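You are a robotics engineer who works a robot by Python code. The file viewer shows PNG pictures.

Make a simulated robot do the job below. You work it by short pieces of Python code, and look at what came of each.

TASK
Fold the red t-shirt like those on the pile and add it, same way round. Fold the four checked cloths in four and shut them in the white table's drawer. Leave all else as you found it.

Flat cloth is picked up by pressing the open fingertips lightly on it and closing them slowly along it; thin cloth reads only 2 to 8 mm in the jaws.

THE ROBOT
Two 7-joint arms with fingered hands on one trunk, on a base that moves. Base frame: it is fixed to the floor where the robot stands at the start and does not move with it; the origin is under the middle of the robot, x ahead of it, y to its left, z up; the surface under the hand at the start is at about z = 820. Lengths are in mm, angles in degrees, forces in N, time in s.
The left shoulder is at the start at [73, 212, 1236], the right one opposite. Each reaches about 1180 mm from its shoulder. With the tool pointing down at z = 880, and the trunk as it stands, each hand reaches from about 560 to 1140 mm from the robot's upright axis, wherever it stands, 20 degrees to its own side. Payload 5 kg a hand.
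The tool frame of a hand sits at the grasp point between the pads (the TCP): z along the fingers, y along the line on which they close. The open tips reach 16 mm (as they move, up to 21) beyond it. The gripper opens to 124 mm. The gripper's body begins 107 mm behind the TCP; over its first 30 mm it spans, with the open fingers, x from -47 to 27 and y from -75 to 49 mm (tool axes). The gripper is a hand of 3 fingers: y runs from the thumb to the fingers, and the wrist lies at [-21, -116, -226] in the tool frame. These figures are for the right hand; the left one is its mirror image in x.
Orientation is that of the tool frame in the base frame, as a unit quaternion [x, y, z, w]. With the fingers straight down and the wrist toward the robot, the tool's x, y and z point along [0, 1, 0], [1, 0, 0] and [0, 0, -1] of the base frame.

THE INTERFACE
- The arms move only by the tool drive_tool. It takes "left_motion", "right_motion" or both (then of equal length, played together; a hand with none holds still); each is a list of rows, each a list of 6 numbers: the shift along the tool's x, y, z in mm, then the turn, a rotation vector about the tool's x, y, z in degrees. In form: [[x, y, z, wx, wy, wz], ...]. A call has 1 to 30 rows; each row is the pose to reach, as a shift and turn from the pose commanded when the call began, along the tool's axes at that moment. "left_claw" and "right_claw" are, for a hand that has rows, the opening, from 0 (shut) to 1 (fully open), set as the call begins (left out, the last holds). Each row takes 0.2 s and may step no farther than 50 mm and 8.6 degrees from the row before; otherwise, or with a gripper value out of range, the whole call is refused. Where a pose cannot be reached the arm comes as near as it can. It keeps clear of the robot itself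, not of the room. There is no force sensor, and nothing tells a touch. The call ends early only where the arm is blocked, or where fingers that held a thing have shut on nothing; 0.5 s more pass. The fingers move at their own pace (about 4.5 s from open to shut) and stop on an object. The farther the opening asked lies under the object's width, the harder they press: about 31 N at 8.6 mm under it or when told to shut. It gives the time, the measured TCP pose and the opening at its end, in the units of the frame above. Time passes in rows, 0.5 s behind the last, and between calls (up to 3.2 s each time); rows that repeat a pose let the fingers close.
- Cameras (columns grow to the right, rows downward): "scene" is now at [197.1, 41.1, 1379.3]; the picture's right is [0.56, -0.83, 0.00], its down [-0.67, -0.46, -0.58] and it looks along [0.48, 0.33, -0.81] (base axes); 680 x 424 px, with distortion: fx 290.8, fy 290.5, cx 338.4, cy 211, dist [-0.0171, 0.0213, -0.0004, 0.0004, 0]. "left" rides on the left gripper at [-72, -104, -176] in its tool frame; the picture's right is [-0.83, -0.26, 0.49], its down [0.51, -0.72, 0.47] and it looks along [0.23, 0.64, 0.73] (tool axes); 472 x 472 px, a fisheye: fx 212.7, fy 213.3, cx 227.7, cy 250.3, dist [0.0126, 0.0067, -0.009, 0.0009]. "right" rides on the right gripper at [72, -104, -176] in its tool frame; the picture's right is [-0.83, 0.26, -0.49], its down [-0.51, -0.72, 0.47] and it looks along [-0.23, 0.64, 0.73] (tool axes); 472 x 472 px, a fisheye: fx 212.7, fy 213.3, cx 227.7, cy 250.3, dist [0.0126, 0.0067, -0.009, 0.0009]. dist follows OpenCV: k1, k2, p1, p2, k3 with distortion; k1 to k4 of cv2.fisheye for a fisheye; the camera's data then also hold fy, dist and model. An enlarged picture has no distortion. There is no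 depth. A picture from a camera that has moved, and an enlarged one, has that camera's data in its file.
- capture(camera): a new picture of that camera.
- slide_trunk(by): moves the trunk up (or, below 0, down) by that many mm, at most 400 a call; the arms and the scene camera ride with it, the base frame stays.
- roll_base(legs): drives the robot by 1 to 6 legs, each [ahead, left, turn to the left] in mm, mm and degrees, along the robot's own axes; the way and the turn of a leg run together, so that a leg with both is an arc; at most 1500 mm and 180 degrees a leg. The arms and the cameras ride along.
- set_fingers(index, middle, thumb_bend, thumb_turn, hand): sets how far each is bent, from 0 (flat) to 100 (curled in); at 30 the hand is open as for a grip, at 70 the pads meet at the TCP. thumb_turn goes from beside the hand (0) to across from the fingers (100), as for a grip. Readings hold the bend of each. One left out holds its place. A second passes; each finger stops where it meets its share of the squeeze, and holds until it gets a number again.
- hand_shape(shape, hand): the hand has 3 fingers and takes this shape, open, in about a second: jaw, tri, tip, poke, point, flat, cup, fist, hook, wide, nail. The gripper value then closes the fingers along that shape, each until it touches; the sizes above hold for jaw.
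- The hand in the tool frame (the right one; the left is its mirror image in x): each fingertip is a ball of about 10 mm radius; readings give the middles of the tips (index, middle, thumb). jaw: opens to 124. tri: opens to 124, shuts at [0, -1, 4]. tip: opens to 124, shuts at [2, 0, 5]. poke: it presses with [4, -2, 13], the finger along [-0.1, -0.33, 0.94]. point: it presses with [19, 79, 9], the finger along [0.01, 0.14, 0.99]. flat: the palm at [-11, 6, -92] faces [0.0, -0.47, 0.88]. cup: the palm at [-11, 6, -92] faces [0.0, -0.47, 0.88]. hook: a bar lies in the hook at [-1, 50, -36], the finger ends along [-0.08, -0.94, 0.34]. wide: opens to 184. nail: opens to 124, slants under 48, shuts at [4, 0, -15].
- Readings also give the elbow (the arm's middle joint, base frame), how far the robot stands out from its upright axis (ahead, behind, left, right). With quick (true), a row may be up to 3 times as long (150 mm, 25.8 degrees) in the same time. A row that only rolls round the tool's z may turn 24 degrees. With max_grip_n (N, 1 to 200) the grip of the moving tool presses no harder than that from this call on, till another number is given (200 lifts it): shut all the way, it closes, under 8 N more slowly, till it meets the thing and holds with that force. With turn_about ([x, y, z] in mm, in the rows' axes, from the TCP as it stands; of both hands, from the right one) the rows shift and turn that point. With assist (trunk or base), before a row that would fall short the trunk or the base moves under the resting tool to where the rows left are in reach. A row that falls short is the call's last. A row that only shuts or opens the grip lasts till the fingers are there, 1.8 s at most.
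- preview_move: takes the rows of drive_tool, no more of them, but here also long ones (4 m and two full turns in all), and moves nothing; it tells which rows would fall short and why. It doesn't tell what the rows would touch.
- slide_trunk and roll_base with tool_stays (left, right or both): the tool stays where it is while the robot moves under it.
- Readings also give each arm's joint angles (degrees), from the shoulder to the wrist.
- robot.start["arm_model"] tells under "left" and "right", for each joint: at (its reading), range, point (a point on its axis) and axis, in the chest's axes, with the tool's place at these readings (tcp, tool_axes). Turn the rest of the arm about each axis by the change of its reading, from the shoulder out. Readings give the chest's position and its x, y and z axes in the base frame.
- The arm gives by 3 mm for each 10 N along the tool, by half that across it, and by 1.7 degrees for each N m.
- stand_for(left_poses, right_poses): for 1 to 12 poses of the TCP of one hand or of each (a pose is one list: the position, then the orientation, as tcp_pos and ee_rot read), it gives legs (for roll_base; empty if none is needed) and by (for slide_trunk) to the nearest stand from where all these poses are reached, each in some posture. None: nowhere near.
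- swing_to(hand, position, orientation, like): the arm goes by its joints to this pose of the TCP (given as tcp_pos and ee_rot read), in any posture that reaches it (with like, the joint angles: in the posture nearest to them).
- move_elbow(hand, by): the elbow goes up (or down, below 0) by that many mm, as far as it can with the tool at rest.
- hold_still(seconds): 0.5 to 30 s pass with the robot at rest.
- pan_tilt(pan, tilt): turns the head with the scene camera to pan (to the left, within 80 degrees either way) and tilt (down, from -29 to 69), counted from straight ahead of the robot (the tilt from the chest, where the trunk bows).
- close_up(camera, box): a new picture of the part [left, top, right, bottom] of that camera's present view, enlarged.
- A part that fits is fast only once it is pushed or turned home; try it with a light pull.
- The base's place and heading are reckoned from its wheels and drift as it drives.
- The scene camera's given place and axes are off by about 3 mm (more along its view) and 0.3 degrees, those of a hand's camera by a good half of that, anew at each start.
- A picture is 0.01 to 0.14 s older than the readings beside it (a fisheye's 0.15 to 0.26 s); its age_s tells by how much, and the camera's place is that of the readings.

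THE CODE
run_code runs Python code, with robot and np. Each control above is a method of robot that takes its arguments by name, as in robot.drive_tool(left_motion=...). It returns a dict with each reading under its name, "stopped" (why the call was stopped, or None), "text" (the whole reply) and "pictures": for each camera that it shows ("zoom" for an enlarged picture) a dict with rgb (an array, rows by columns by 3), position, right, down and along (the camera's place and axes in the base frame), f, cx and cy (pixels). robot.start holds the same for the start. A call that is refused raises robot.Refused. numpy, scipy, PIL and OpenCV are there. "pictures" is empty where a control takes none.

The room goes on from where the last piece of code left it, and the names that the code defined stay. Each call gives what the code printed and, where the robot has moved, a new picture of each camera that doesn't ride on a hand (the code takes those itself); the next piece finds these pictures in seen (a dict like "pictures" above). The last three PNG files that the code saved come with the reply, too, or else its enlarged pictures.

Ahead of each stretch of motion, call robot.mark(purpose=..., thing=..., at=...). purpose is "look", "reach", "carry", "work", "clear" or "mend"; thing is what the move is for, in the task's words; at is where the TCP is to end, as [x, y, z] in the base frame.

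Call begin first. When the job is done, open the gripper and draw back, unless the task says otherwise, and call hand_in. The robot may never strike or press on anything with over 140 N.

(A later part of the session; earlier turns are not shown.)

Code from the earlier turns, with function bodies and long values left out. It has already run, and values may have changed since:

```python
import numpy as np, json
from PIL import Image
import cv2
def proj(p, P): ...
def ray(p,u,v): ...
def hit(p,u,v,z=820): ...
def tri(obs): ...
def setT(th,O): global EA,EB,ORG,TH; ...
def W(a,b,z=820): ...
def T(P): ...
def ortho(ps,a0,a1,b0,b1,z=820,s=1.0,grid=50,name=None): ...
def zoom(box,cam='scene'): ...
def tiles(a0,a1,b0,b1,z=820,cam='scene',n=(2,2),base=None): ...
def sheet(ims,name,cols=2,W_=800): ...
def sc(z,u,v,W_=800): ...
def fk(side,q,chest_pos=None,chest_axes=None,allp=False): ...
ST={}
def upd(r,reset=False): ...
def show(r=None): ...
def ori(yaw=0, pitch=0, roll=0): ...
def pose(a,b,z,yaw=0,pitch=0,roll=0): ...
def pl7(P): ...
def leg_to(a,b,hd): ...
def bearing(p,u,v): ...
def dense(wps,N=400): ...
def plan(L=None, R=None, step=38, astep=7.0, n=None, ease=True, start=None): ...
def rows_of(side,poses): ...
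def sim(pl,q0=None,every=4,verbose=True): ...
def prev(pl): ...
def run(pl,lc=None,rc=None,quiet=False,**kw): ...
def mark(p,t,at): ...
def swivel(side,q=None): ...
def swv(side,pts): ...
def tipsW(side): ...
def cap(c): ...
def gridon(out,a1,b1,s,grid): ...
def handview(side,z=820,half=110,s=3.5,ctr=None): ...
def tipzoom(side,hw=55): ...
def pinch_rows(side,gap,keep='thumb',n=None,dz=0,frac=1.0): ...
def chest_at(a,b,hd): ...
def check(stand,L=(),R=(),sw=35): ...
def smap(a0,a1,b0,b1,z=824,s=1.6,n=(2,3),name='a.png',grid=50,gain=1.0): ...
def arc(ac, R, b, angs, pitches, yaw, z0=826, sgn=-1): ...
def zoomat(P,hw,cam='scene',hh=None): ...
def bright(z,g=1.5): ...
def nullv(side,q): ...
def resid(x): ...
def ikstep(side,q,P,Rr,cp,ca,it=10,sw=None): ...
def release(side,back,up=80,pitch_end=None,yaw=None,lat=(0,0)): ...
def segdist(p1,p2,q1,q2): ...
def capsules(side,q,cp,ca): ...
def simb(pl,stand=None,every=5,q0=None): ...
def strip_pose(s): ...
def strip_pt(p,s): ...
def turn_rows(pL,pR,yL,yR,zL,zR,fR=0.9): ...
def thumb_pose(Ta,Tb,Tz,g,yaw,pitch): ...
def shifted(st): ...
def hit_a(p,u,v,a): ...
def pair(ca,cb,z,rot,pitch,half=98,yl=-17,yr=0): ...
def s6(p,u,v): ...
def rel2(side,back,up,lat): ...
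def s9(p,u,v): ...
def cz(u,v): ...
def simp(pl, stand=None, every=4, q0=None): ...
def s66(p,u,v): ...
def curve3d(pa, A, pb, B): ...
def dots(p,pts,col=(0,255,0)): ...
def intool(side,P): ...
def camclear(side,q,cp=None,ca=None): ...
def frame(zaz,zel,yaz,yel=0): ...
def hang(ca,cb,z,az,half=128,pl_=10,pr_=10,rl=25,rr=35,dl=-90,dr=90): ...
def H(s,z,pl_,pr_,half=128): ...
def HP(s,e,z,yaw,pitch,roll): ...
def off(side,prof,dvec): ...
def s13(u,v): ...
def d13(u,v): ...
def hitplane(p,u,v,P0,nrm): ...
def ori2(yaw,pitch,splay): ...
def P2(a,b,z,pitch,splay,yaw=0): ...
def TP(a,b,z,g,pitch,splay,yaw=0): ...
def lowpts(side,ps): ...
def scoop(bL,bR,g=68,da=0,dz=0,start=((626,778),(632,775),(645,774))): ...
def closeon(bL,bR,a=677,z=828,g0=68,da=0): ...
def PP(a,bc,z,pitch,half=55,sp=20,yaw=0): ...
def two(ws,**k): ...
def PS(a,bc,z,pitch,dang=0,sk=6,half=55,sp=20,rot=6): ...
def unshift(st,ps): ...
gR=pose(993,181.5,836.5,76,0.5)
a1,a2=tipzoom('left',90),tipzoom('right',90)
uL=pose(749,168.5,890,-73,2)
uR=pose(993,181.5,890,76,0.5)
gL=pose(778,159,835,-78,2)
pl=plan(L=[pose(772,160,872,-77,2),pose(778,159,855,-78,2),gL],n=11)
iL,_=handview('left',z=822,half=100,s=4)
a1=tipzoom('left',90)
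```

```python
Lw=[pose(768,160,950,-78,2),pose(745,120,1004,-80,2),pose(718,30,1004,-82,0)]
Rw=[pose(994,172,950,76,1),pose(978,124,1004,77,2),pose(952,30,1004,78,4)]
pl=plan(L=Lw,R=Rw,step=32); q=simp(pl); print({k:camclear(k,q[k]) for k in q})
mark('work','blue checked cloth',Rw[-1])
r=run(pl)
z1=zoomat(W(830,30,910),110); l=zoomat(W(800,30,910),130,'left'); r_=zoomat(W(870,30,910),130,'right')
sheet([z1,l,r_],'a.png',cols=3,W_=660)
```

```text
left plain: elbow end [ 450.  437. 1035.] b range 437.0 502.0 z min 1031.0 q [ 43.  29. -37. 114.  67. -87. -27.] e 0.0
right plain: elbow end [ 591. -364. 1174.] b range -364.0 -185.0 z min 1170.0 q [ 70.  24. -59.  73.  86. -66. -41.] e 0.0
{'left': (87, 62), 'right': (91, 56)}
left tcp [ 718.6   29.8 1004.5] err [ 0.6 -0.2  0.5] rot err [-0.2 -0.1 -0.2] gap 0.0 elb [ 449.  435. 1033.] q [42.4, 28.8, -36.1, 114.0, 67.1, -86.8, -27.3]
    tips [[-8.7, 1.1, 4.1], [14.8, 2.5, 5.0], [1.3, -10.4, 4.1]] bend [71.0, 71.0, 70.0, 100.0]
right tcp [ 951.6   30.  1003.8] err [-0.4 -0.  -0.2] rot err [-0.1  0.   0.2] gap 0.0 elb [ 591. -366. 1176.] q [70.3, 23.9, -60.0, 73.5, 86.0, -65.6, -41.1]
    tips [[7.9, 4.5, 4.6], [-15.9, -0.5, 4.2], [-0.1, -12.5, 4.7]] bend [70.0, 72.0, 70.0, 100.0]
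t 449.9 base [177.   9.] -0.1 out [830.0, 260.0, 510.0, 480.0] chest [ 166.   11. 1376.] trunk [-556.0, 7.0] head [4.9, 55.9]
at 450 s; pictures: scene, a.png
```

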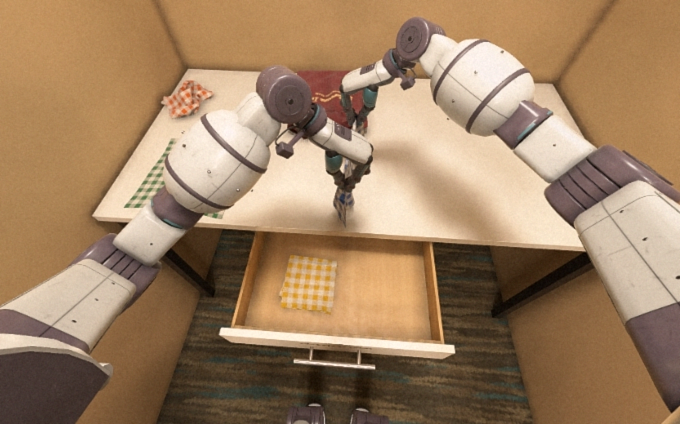

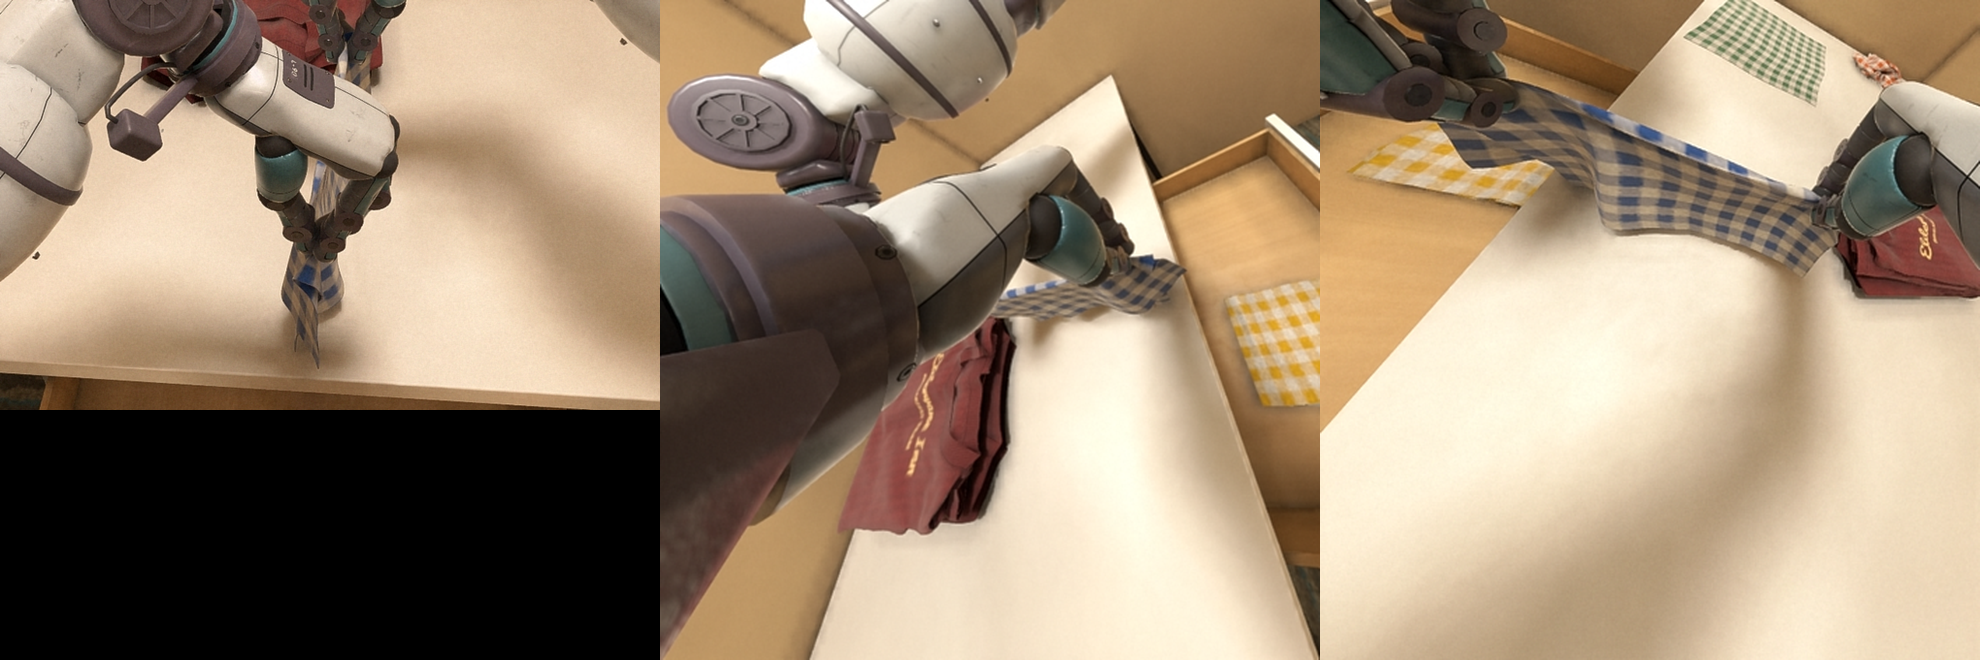

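```python
z1=zoomat(W(710,30,900),38); l=zoomat(W(790,40,900),62,'left'); r_=zoomat(W(850,20,900),92,'right')
sheet([z1,l,r_],'a.png',cols=2,W_=900)
```

```text
at 451 s; pictures: a.png
```

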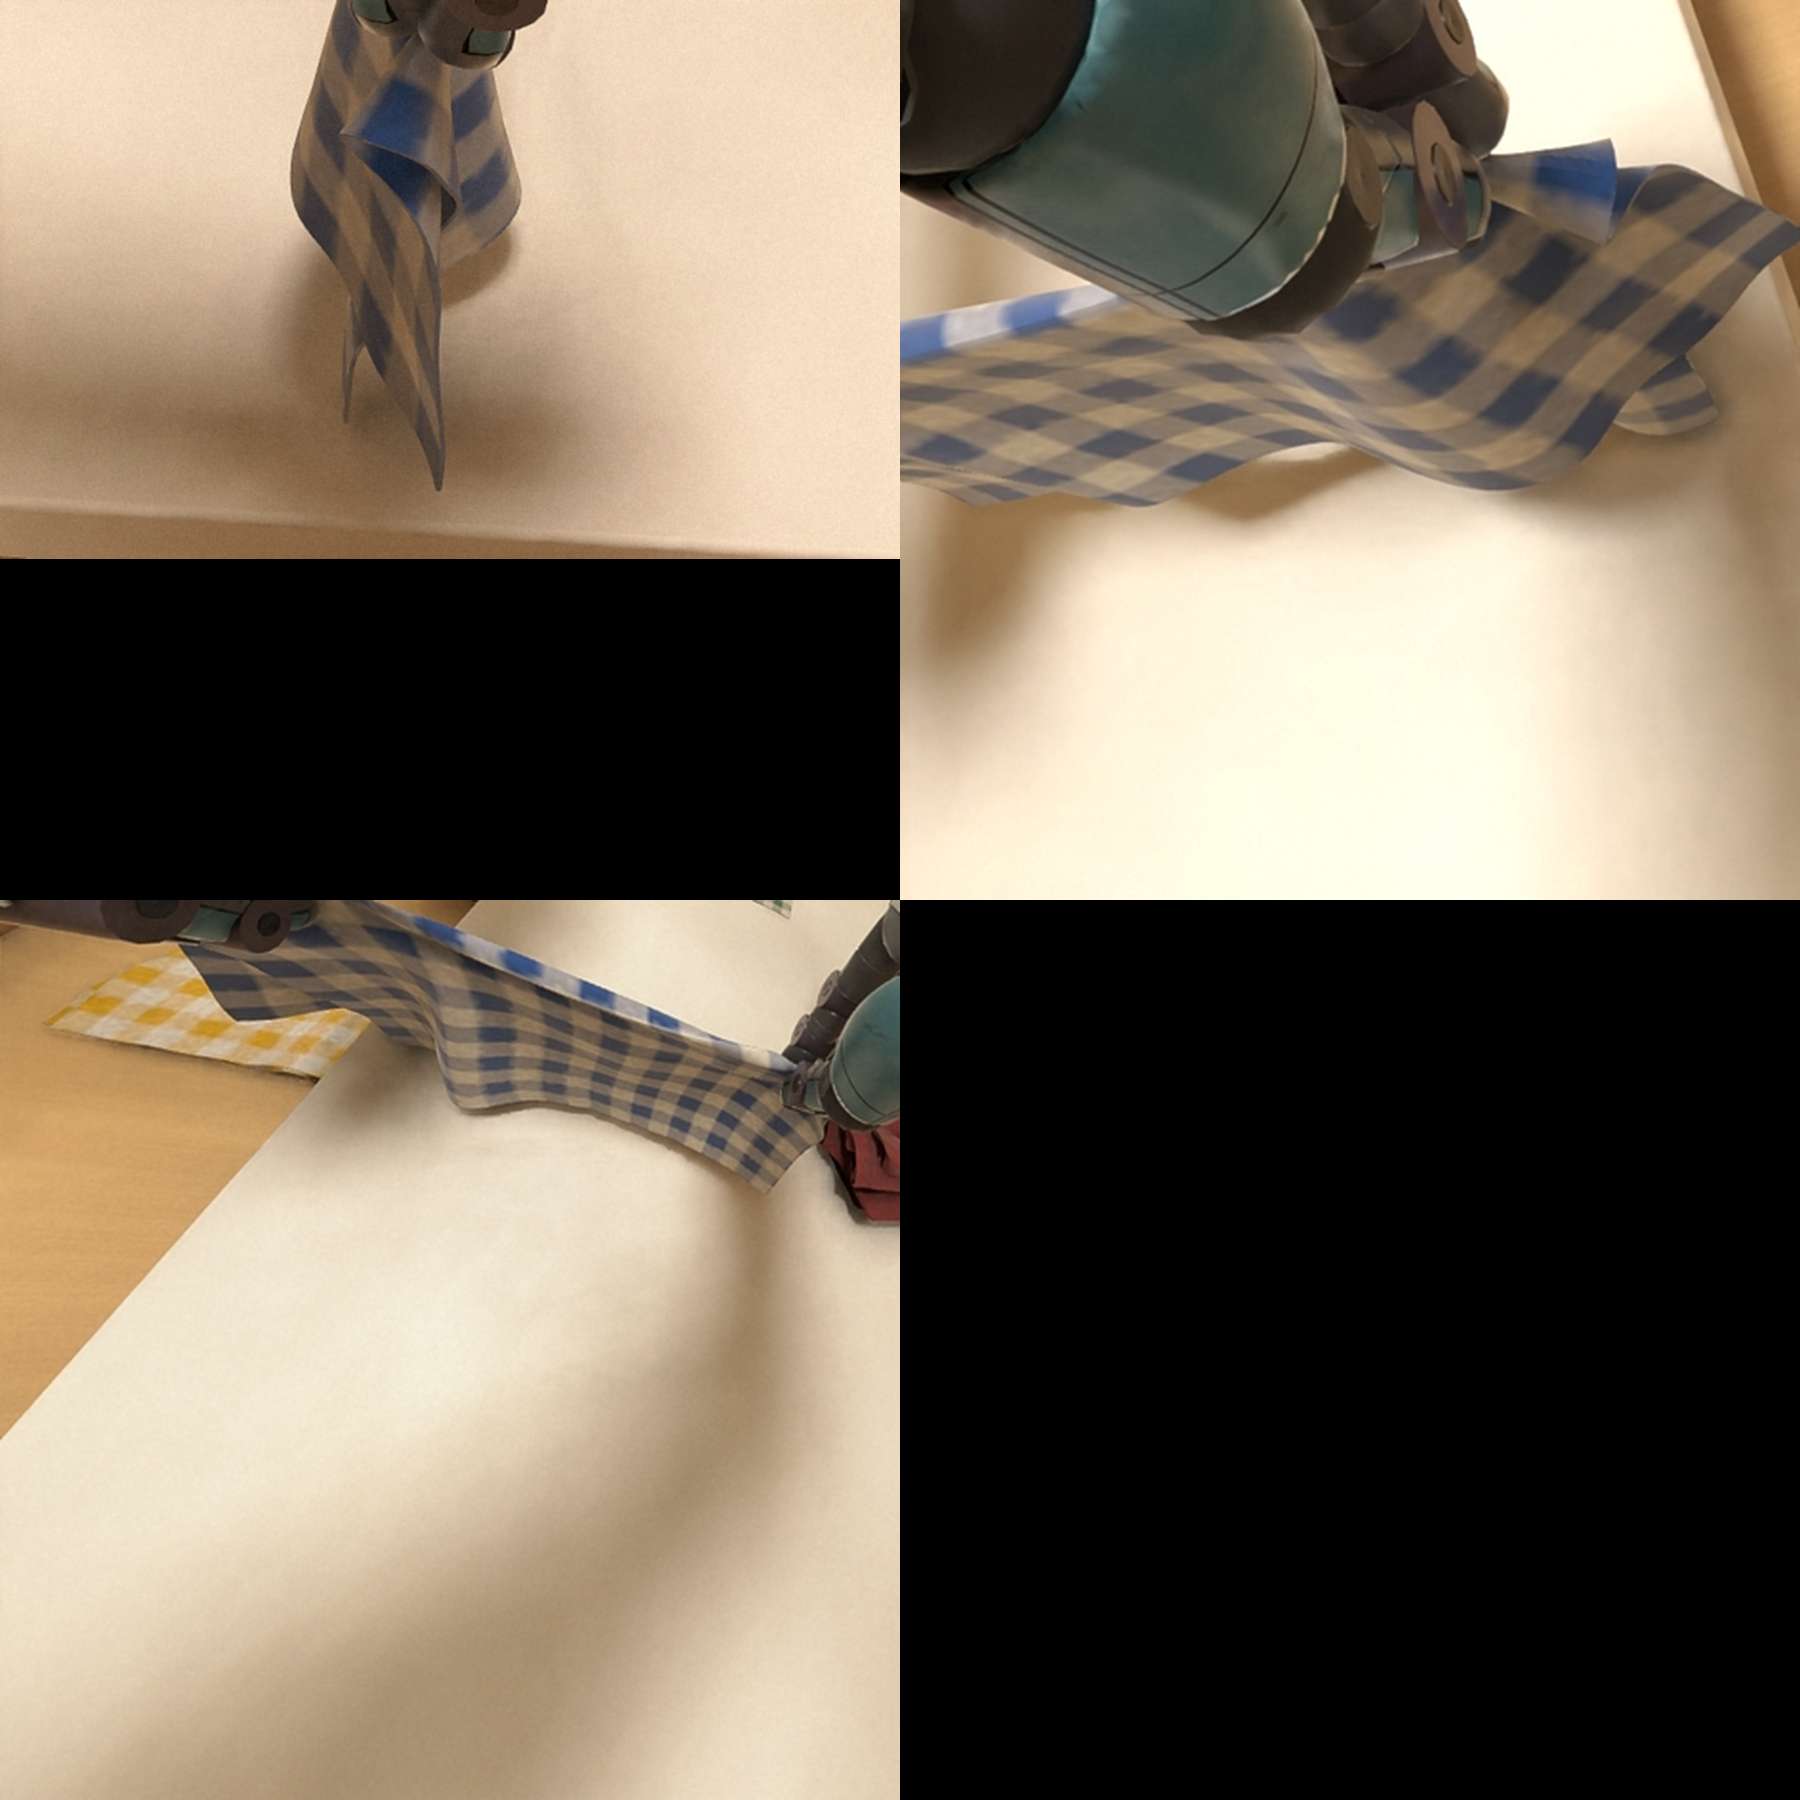

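```python
l2=zoomat(W(720,30,880),55,'left'); l3=zoomat(W(900,40,880),45,'left'); r2=zoomat(W(720,30,880),45,'right'); r3=zoomat(W(930,20,880),55,'right')
def ruler(p,a_list,b_):
    im=bright(p,1.3).copy()
    for a_ in a_list:
        for zz in (820,840,860,880,900):
            u,v=proj(p,W(a_,b_,zz)); 
            if 0<=u<im.shape[1] and 0<=v<im.shape[0]: cv2.circle(im,(int(u),int(v)),2,(0,255,0) if zz!=820 else (255,0,0),-1)
    return im
sheet([bright(l2,1.3),bright(l3,1.3),bright(r2,1.3),bright(r3,1.3)],'a.png',cols=2,W_=800)
```

```text
at 451 s; pictures: a.png
```

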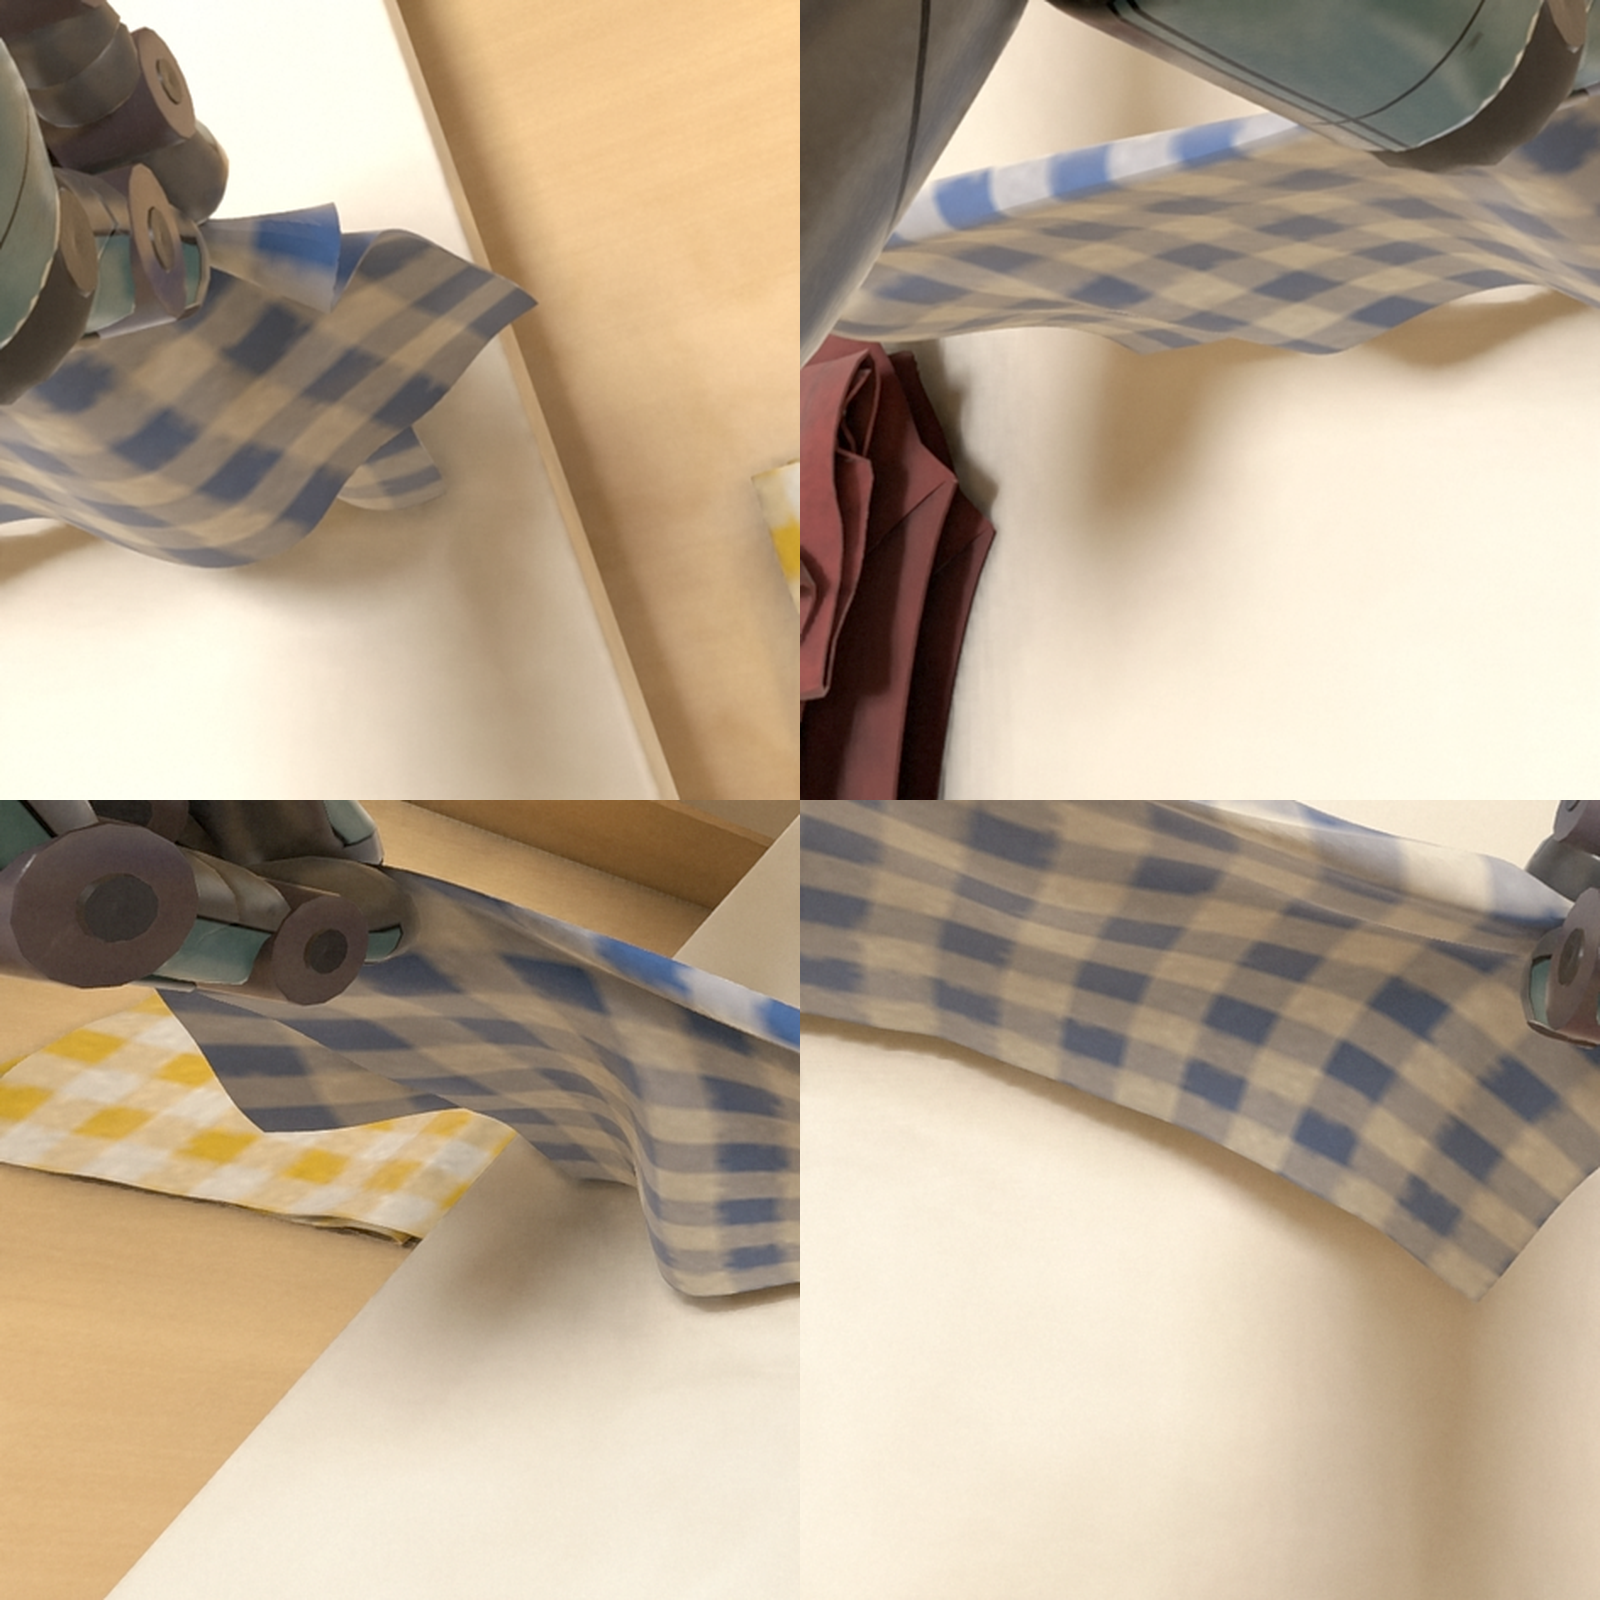

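```python
show()
p=cap('scene'); 
z1=zoomat(W(830,30,900),150)
l=cap('left'); r=cap('right')
sheet([p,z1,l,r],'a.png',2,800)
```

```text
left tcp [ 718.6   29.8 1004.5] err [ 0.6 -0.2  0.5] rot err [-0.2 -0.1 -0.2] gap 0.0 elb [ 449.  435. 1033.] q [42.4, 28.8, -36.1, 114.0, 67.1, -86.8, -27.3]
    tips [[-8.7, 1.1, 4.1], [14.8, 2.5, 5.0], [1.3, -10.4, 4.1]] bend [71.0, 71.0, 70.0, 100.0]
right tcp [ 951.6   30.  1003.8] err [-0.4 -0.  -0.2] rot err [-0.1  0.   0.2] gap 0.0 elb [ 591. -366. 1176.] q [70.3, 23.9, -60.0, 73.5, 86.0, -65.6, -41.1]
    tips [[7.9, 4.5, 4.6], [-15.9, -0.5, 4.2], [-0.1, -12.5, 4.7]] bend [70.0, 72.0, 70.0, 100.0]
t 449.9 base [177.   9.] -0.1 out [830.0, 260.0, 510.0, 480.0] chest [ 166.   11. 1376.] trunk [-556.0, 7.0] head [4.9, 55.9]
at 451 s; pictures: a.png
```

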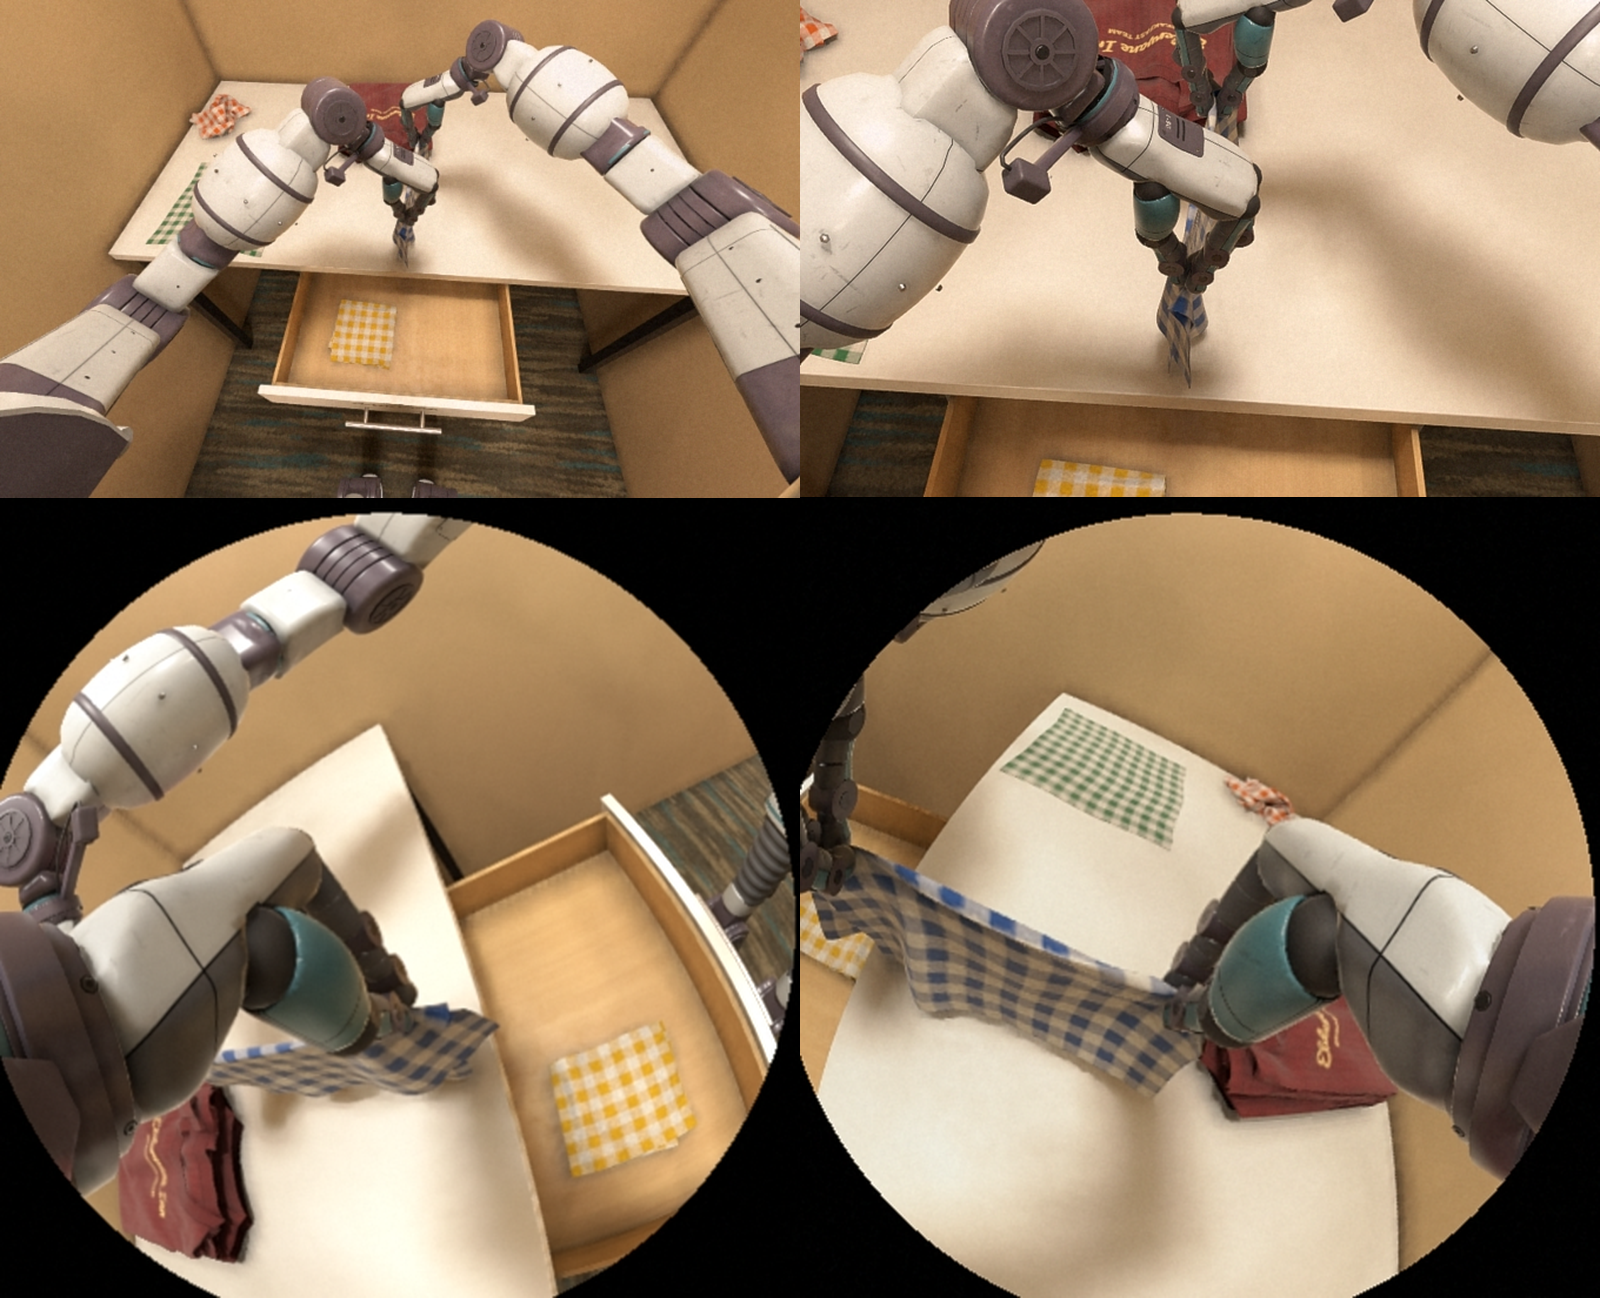

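```python
path=[(-14,6,1002),(-27,-42,982),(-32,-88,946),(-32,-122,902),(-32,-141,864),(-32,-146,845)]
Lw=[pose(718+da,b,z,-82+4*i/5,0+4*i/5) for i,(da,b,z) in enumerate(path)]
Rw=[pose(952+da,b,z,78-6*i/5,4+8*i/5) for i,(da,b,z) in enumerate(path)]
pl=plan(Lw,Rw,step=22)
print(len(pl['left']))
prev(pl)
q=simp(pl)
for s in q: print(s,camclear(s,q[s]), camclear(s,ST[s+'_joint angles']))
print(lowpts('left',pl['left'][-1]),lowpts('right',pl['right'][-1]))
print(robot.start['arm_model']['left'].keys() if isinstance(robot.start['arm_model']['left'],dict) else None)
```

```text
19
preview: every row is in reach
left plain: elbow end [408. 321. 960.] b range 321.0 432.0 z min 960.0 q [ 34.  15. -49. 103.  47. -70. -25.] e 0.0
right plain: elbow end [ 481. -463. 1101.] b range -465.0 -371.0 z min 1101.0 q [ 53.  37. -52.  72.  97. -55. -63.] e 0.0
left (99, 39) (86, 62)
right (93, 52) (91, 55)
{'wrist': array([ 679.,  -13., 1062.]), 'cam': array([ 591.,  -47., 1013.]), 'body': array([680., -70., 947.])} {'wrist': array([ 890., -305., 1042.]), 'cam': array([ 809., -255.,  996.]), 'body': array([ 902., -234.,  936.])}
dict_keys(['at', 'range', 'point', 'axis', 'slides', 'tcp', 'tool_axes'])
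at 451 s; pictures: scene
```

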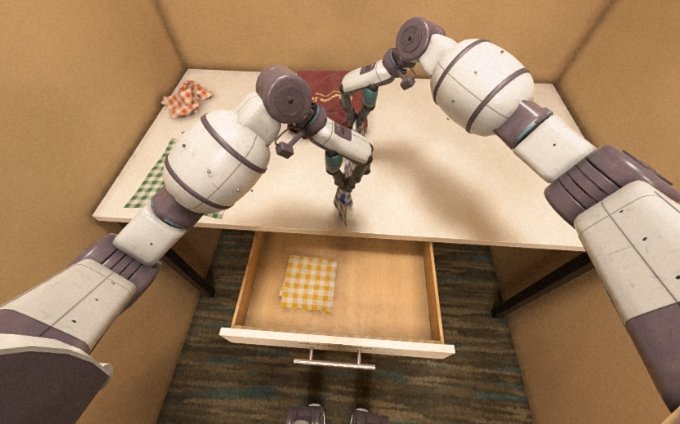

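```python
mark('work','blue checked cloth',Lw[-1])
run(pl)
z1=zoomat(W(810,-60,830),110)
l=cap('left'); r=cap('right')
lz=zoomat(W(740,-60,825),120,'left'); rz=zoomat(W(850,-60,825),120,'right')
sheet([z1,cap('scene'),lz,rz],'a.png',2,800)
```

```text
left tcp [ 686.8 -146.2  846.7] err [ 0.8 -0.2  1.7] rot err [ 0.1 -0.5  0.1] gap 0.0 elb [410. 321. 962.] q [34.2, 15.1, -48.8, 102.6, 47.7, -70.1, -25.1]
    tips [[-8.7, 1.1, 4.1], [14.8, 2.5, 5.0], [1.3, -10.4, 4.1]] bend [71.0, 71.0, 70.0, 100.0]
right tcp [ 920.1 -146.2  845. ] err [ 0.1 -0.2  0. ] rot err [ 0.2  0.1 -0.2] gap 0.0 elb [ 482. -463. 1102.] q [52.8, 36.5, -52.1, 72.0, 96.9, -55.5, -62.7]
    tips [[8.6, 4.5, 4.7], [-15.9, -0.5, 4.2], [-0.1, -12.5, 4.7]] bend [70.0, 72.0, 70.0, 100.0]
t 455.1 base [177.   9.] -0.1 out [790.0, 260.0, 390.0, 570.0] chest [ 165.   11. 1376.] trunk [-556.0, 7.0] head [4.9, 55.9]
at 455 s; pictures: scene, a.png
```

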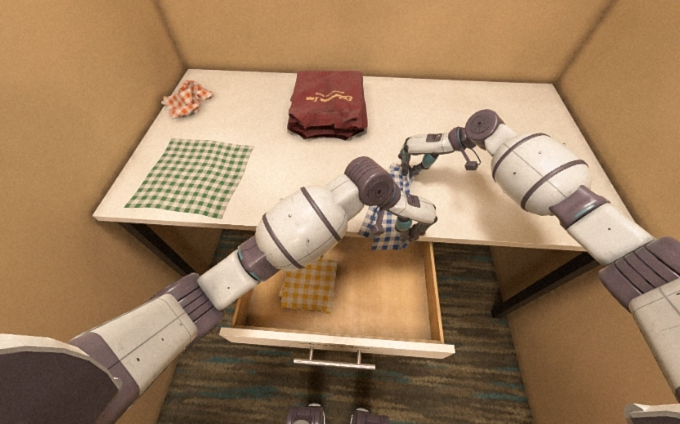

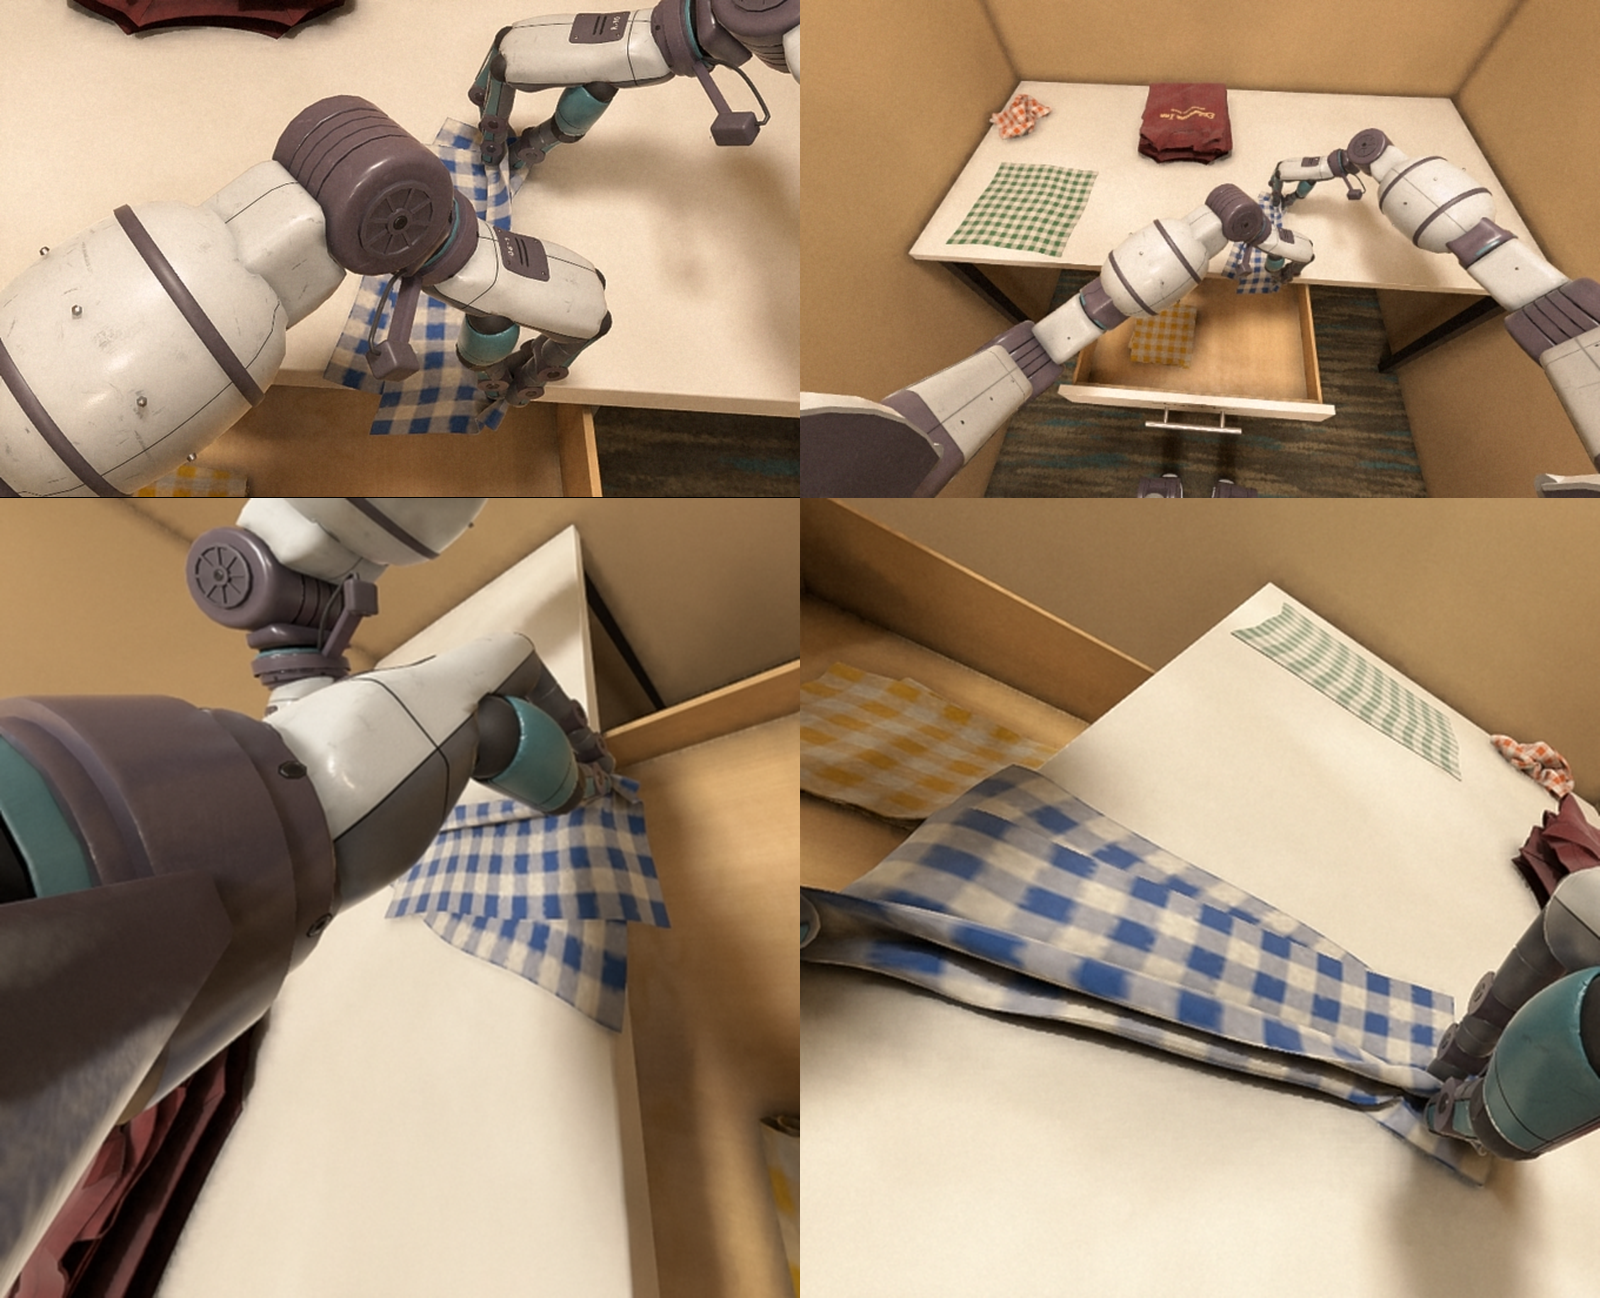

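```python
i1,_=handview('left',z=824,half=190,s=2.1,ctr=(800,-70))
i2,_=handview('right',z=824,half=190,s=2.1,ctr=(800,-70))
ps=tiles(610,990,-260,120,z=824,n=(1,1)); im=gridon(ortho(ps,610,990,-260,120,z=824,s=2.1,grid=0),990,120,2.1,20)
sheet([i1,i2,im],'a.png',2,800)
```

```text
at 456 s; pictures: a.png
```

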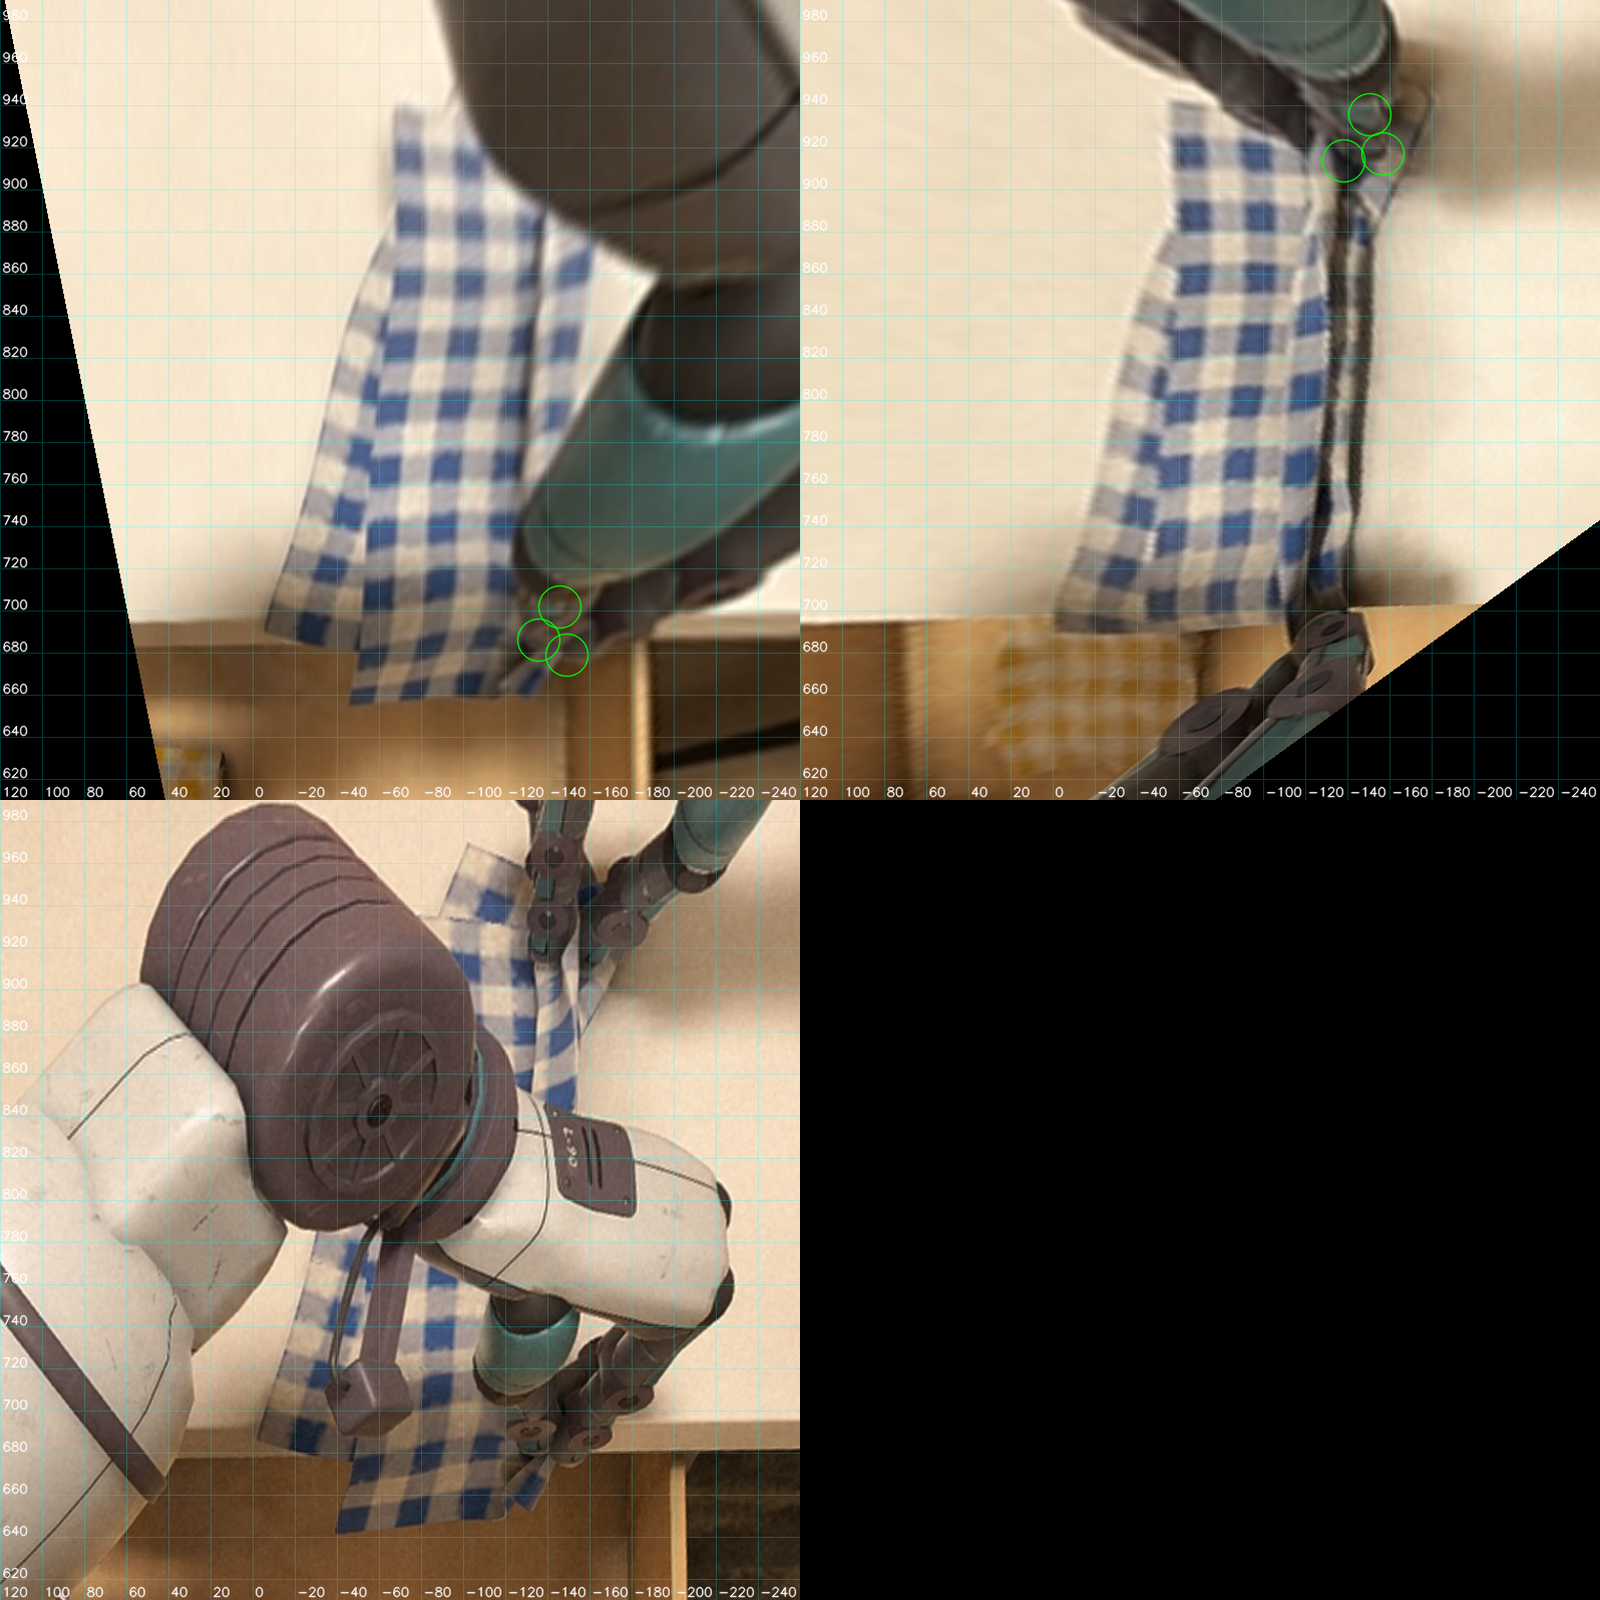

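```python
prof=[(0,2),(0,4),(0,8),(0,14),(0,24),(0,40)]
Lr=off('left',prof,(0,0)); Rr_=off('right',prof,(0,0))
st={'left':Lr[-1],'right':Rr_[-1]}
Lw=[pose(692,-90,935,-60,14),pose(705,60,945,-28,32),P2(712,130,930,45,-18,-6)]
Rw=[pose(890,-150,930,55,20),pose(815,-150,940,28,34),P2(745,-130,925,45,16,4)]
p2=plan(Lw,Rw,start=st,step=40)
pl={'left':Lr+p2['left'],'right':Rr_+p2['right']}
print(len(pl['left']))
prev(pl); q=simp(pl)
for s in q: print(s,camclear(s,q[s]))
d=[np.linalg.norm(a[0]-b[0]) for a,b in zip(pl['left'],pl['right'])]; print(np.round(d))
```

```text
24
preview: every row is in reach
left plain: elbow end [ 77. 380. 933.] b range 321.0 403.0 z min 925.0 q [-10.  20. -10. 125.  19. -19.  10.] e 0.0
right plain: elbow end [ 106. -375.  934.] b range -561.0 -375.0 z min 934.0 q [ -6.  22. -11. 122.   6. -19.  24.] e 0.0
left (106, 0)
right (106, 0)
[234. 234. 234. 234. 234. 234. 231. 227. 223. 218. 213. 207. 203. 203.
 208. 217. 228. 239. 247. 251. 255. 258. 260. 262.]
at 456 s; pictures: scene
```

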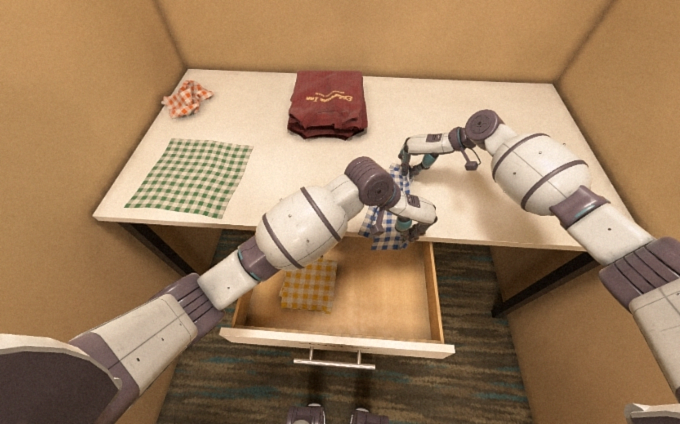

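```python
mark('mend','blue checked cloth',Rw[-1])
run(pl,lc=0.55,rc=0.55,quiet=True)
upd(robot.roll_base(legs=[leg_to(104,9,0)]),True); show()
ps=tiles(610,990,-260,120,z=824,n=(1,1)); im=gridon(ortho(ps,610,990,-260,120,z=824,s=2.1,grid=0),990,120,2.1,20)
i1,_=handview('left',z=824,half=190,s=2.1,ctr=(800,-70))
i2,_=handview('right',z=824,half=190,s=2.1,ctr=(800,-70))
zs=zoomat(W(690,-70,810),50); zl=zoomat(W(690,-70,810),60,'left'); zr=zoomat(W(690,-70,810),70,'right')
sheet([im,i1,i2],'a.png',2,800); sheet([zl,zr,zs],'b.png',2,800)
```

```text
left tcp [641.3 130.3 929.4] err [0. 0. 0.] rot err [0. 0. 0.] gap 66.1 elb [  4. 377. 932.] q [-9.8, 19.6, -9.4, 125.2, 19.6, -19.1, 8.9]
    tips [[-10.0, 42.8, 4.9], [16.1, 43.7, 4.2], [0.3, -44.1, 3.6]] bend [48.0, 48.0, 49.0, 100.0]
right tcp [ 674.5 -130.1  924. ] err [0. 0. 0.] rot err [0. 0. 0.] gap 68.0 elb [  34. -373.  932.] q [-6.2, 21.9, -10.6, 122.3, 7.3, -19.4, 21.9]
    tips [[8.7, 44.6, 4.8], [-15.7, 44.1, 4.9], [0.1, -45.5, 3.2]] bend [48.0, 48.0, 49.0, 100.0]
t 462.6 base [100.  11.] -0.1 out [630.0, 260.0, 440.0, 470.0] chest [  96.   11. 1376.] trunk [-556.0, 7.0] head [4.9, 55.9]
at 463 s; pictures: scene, a.png, b.png
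```

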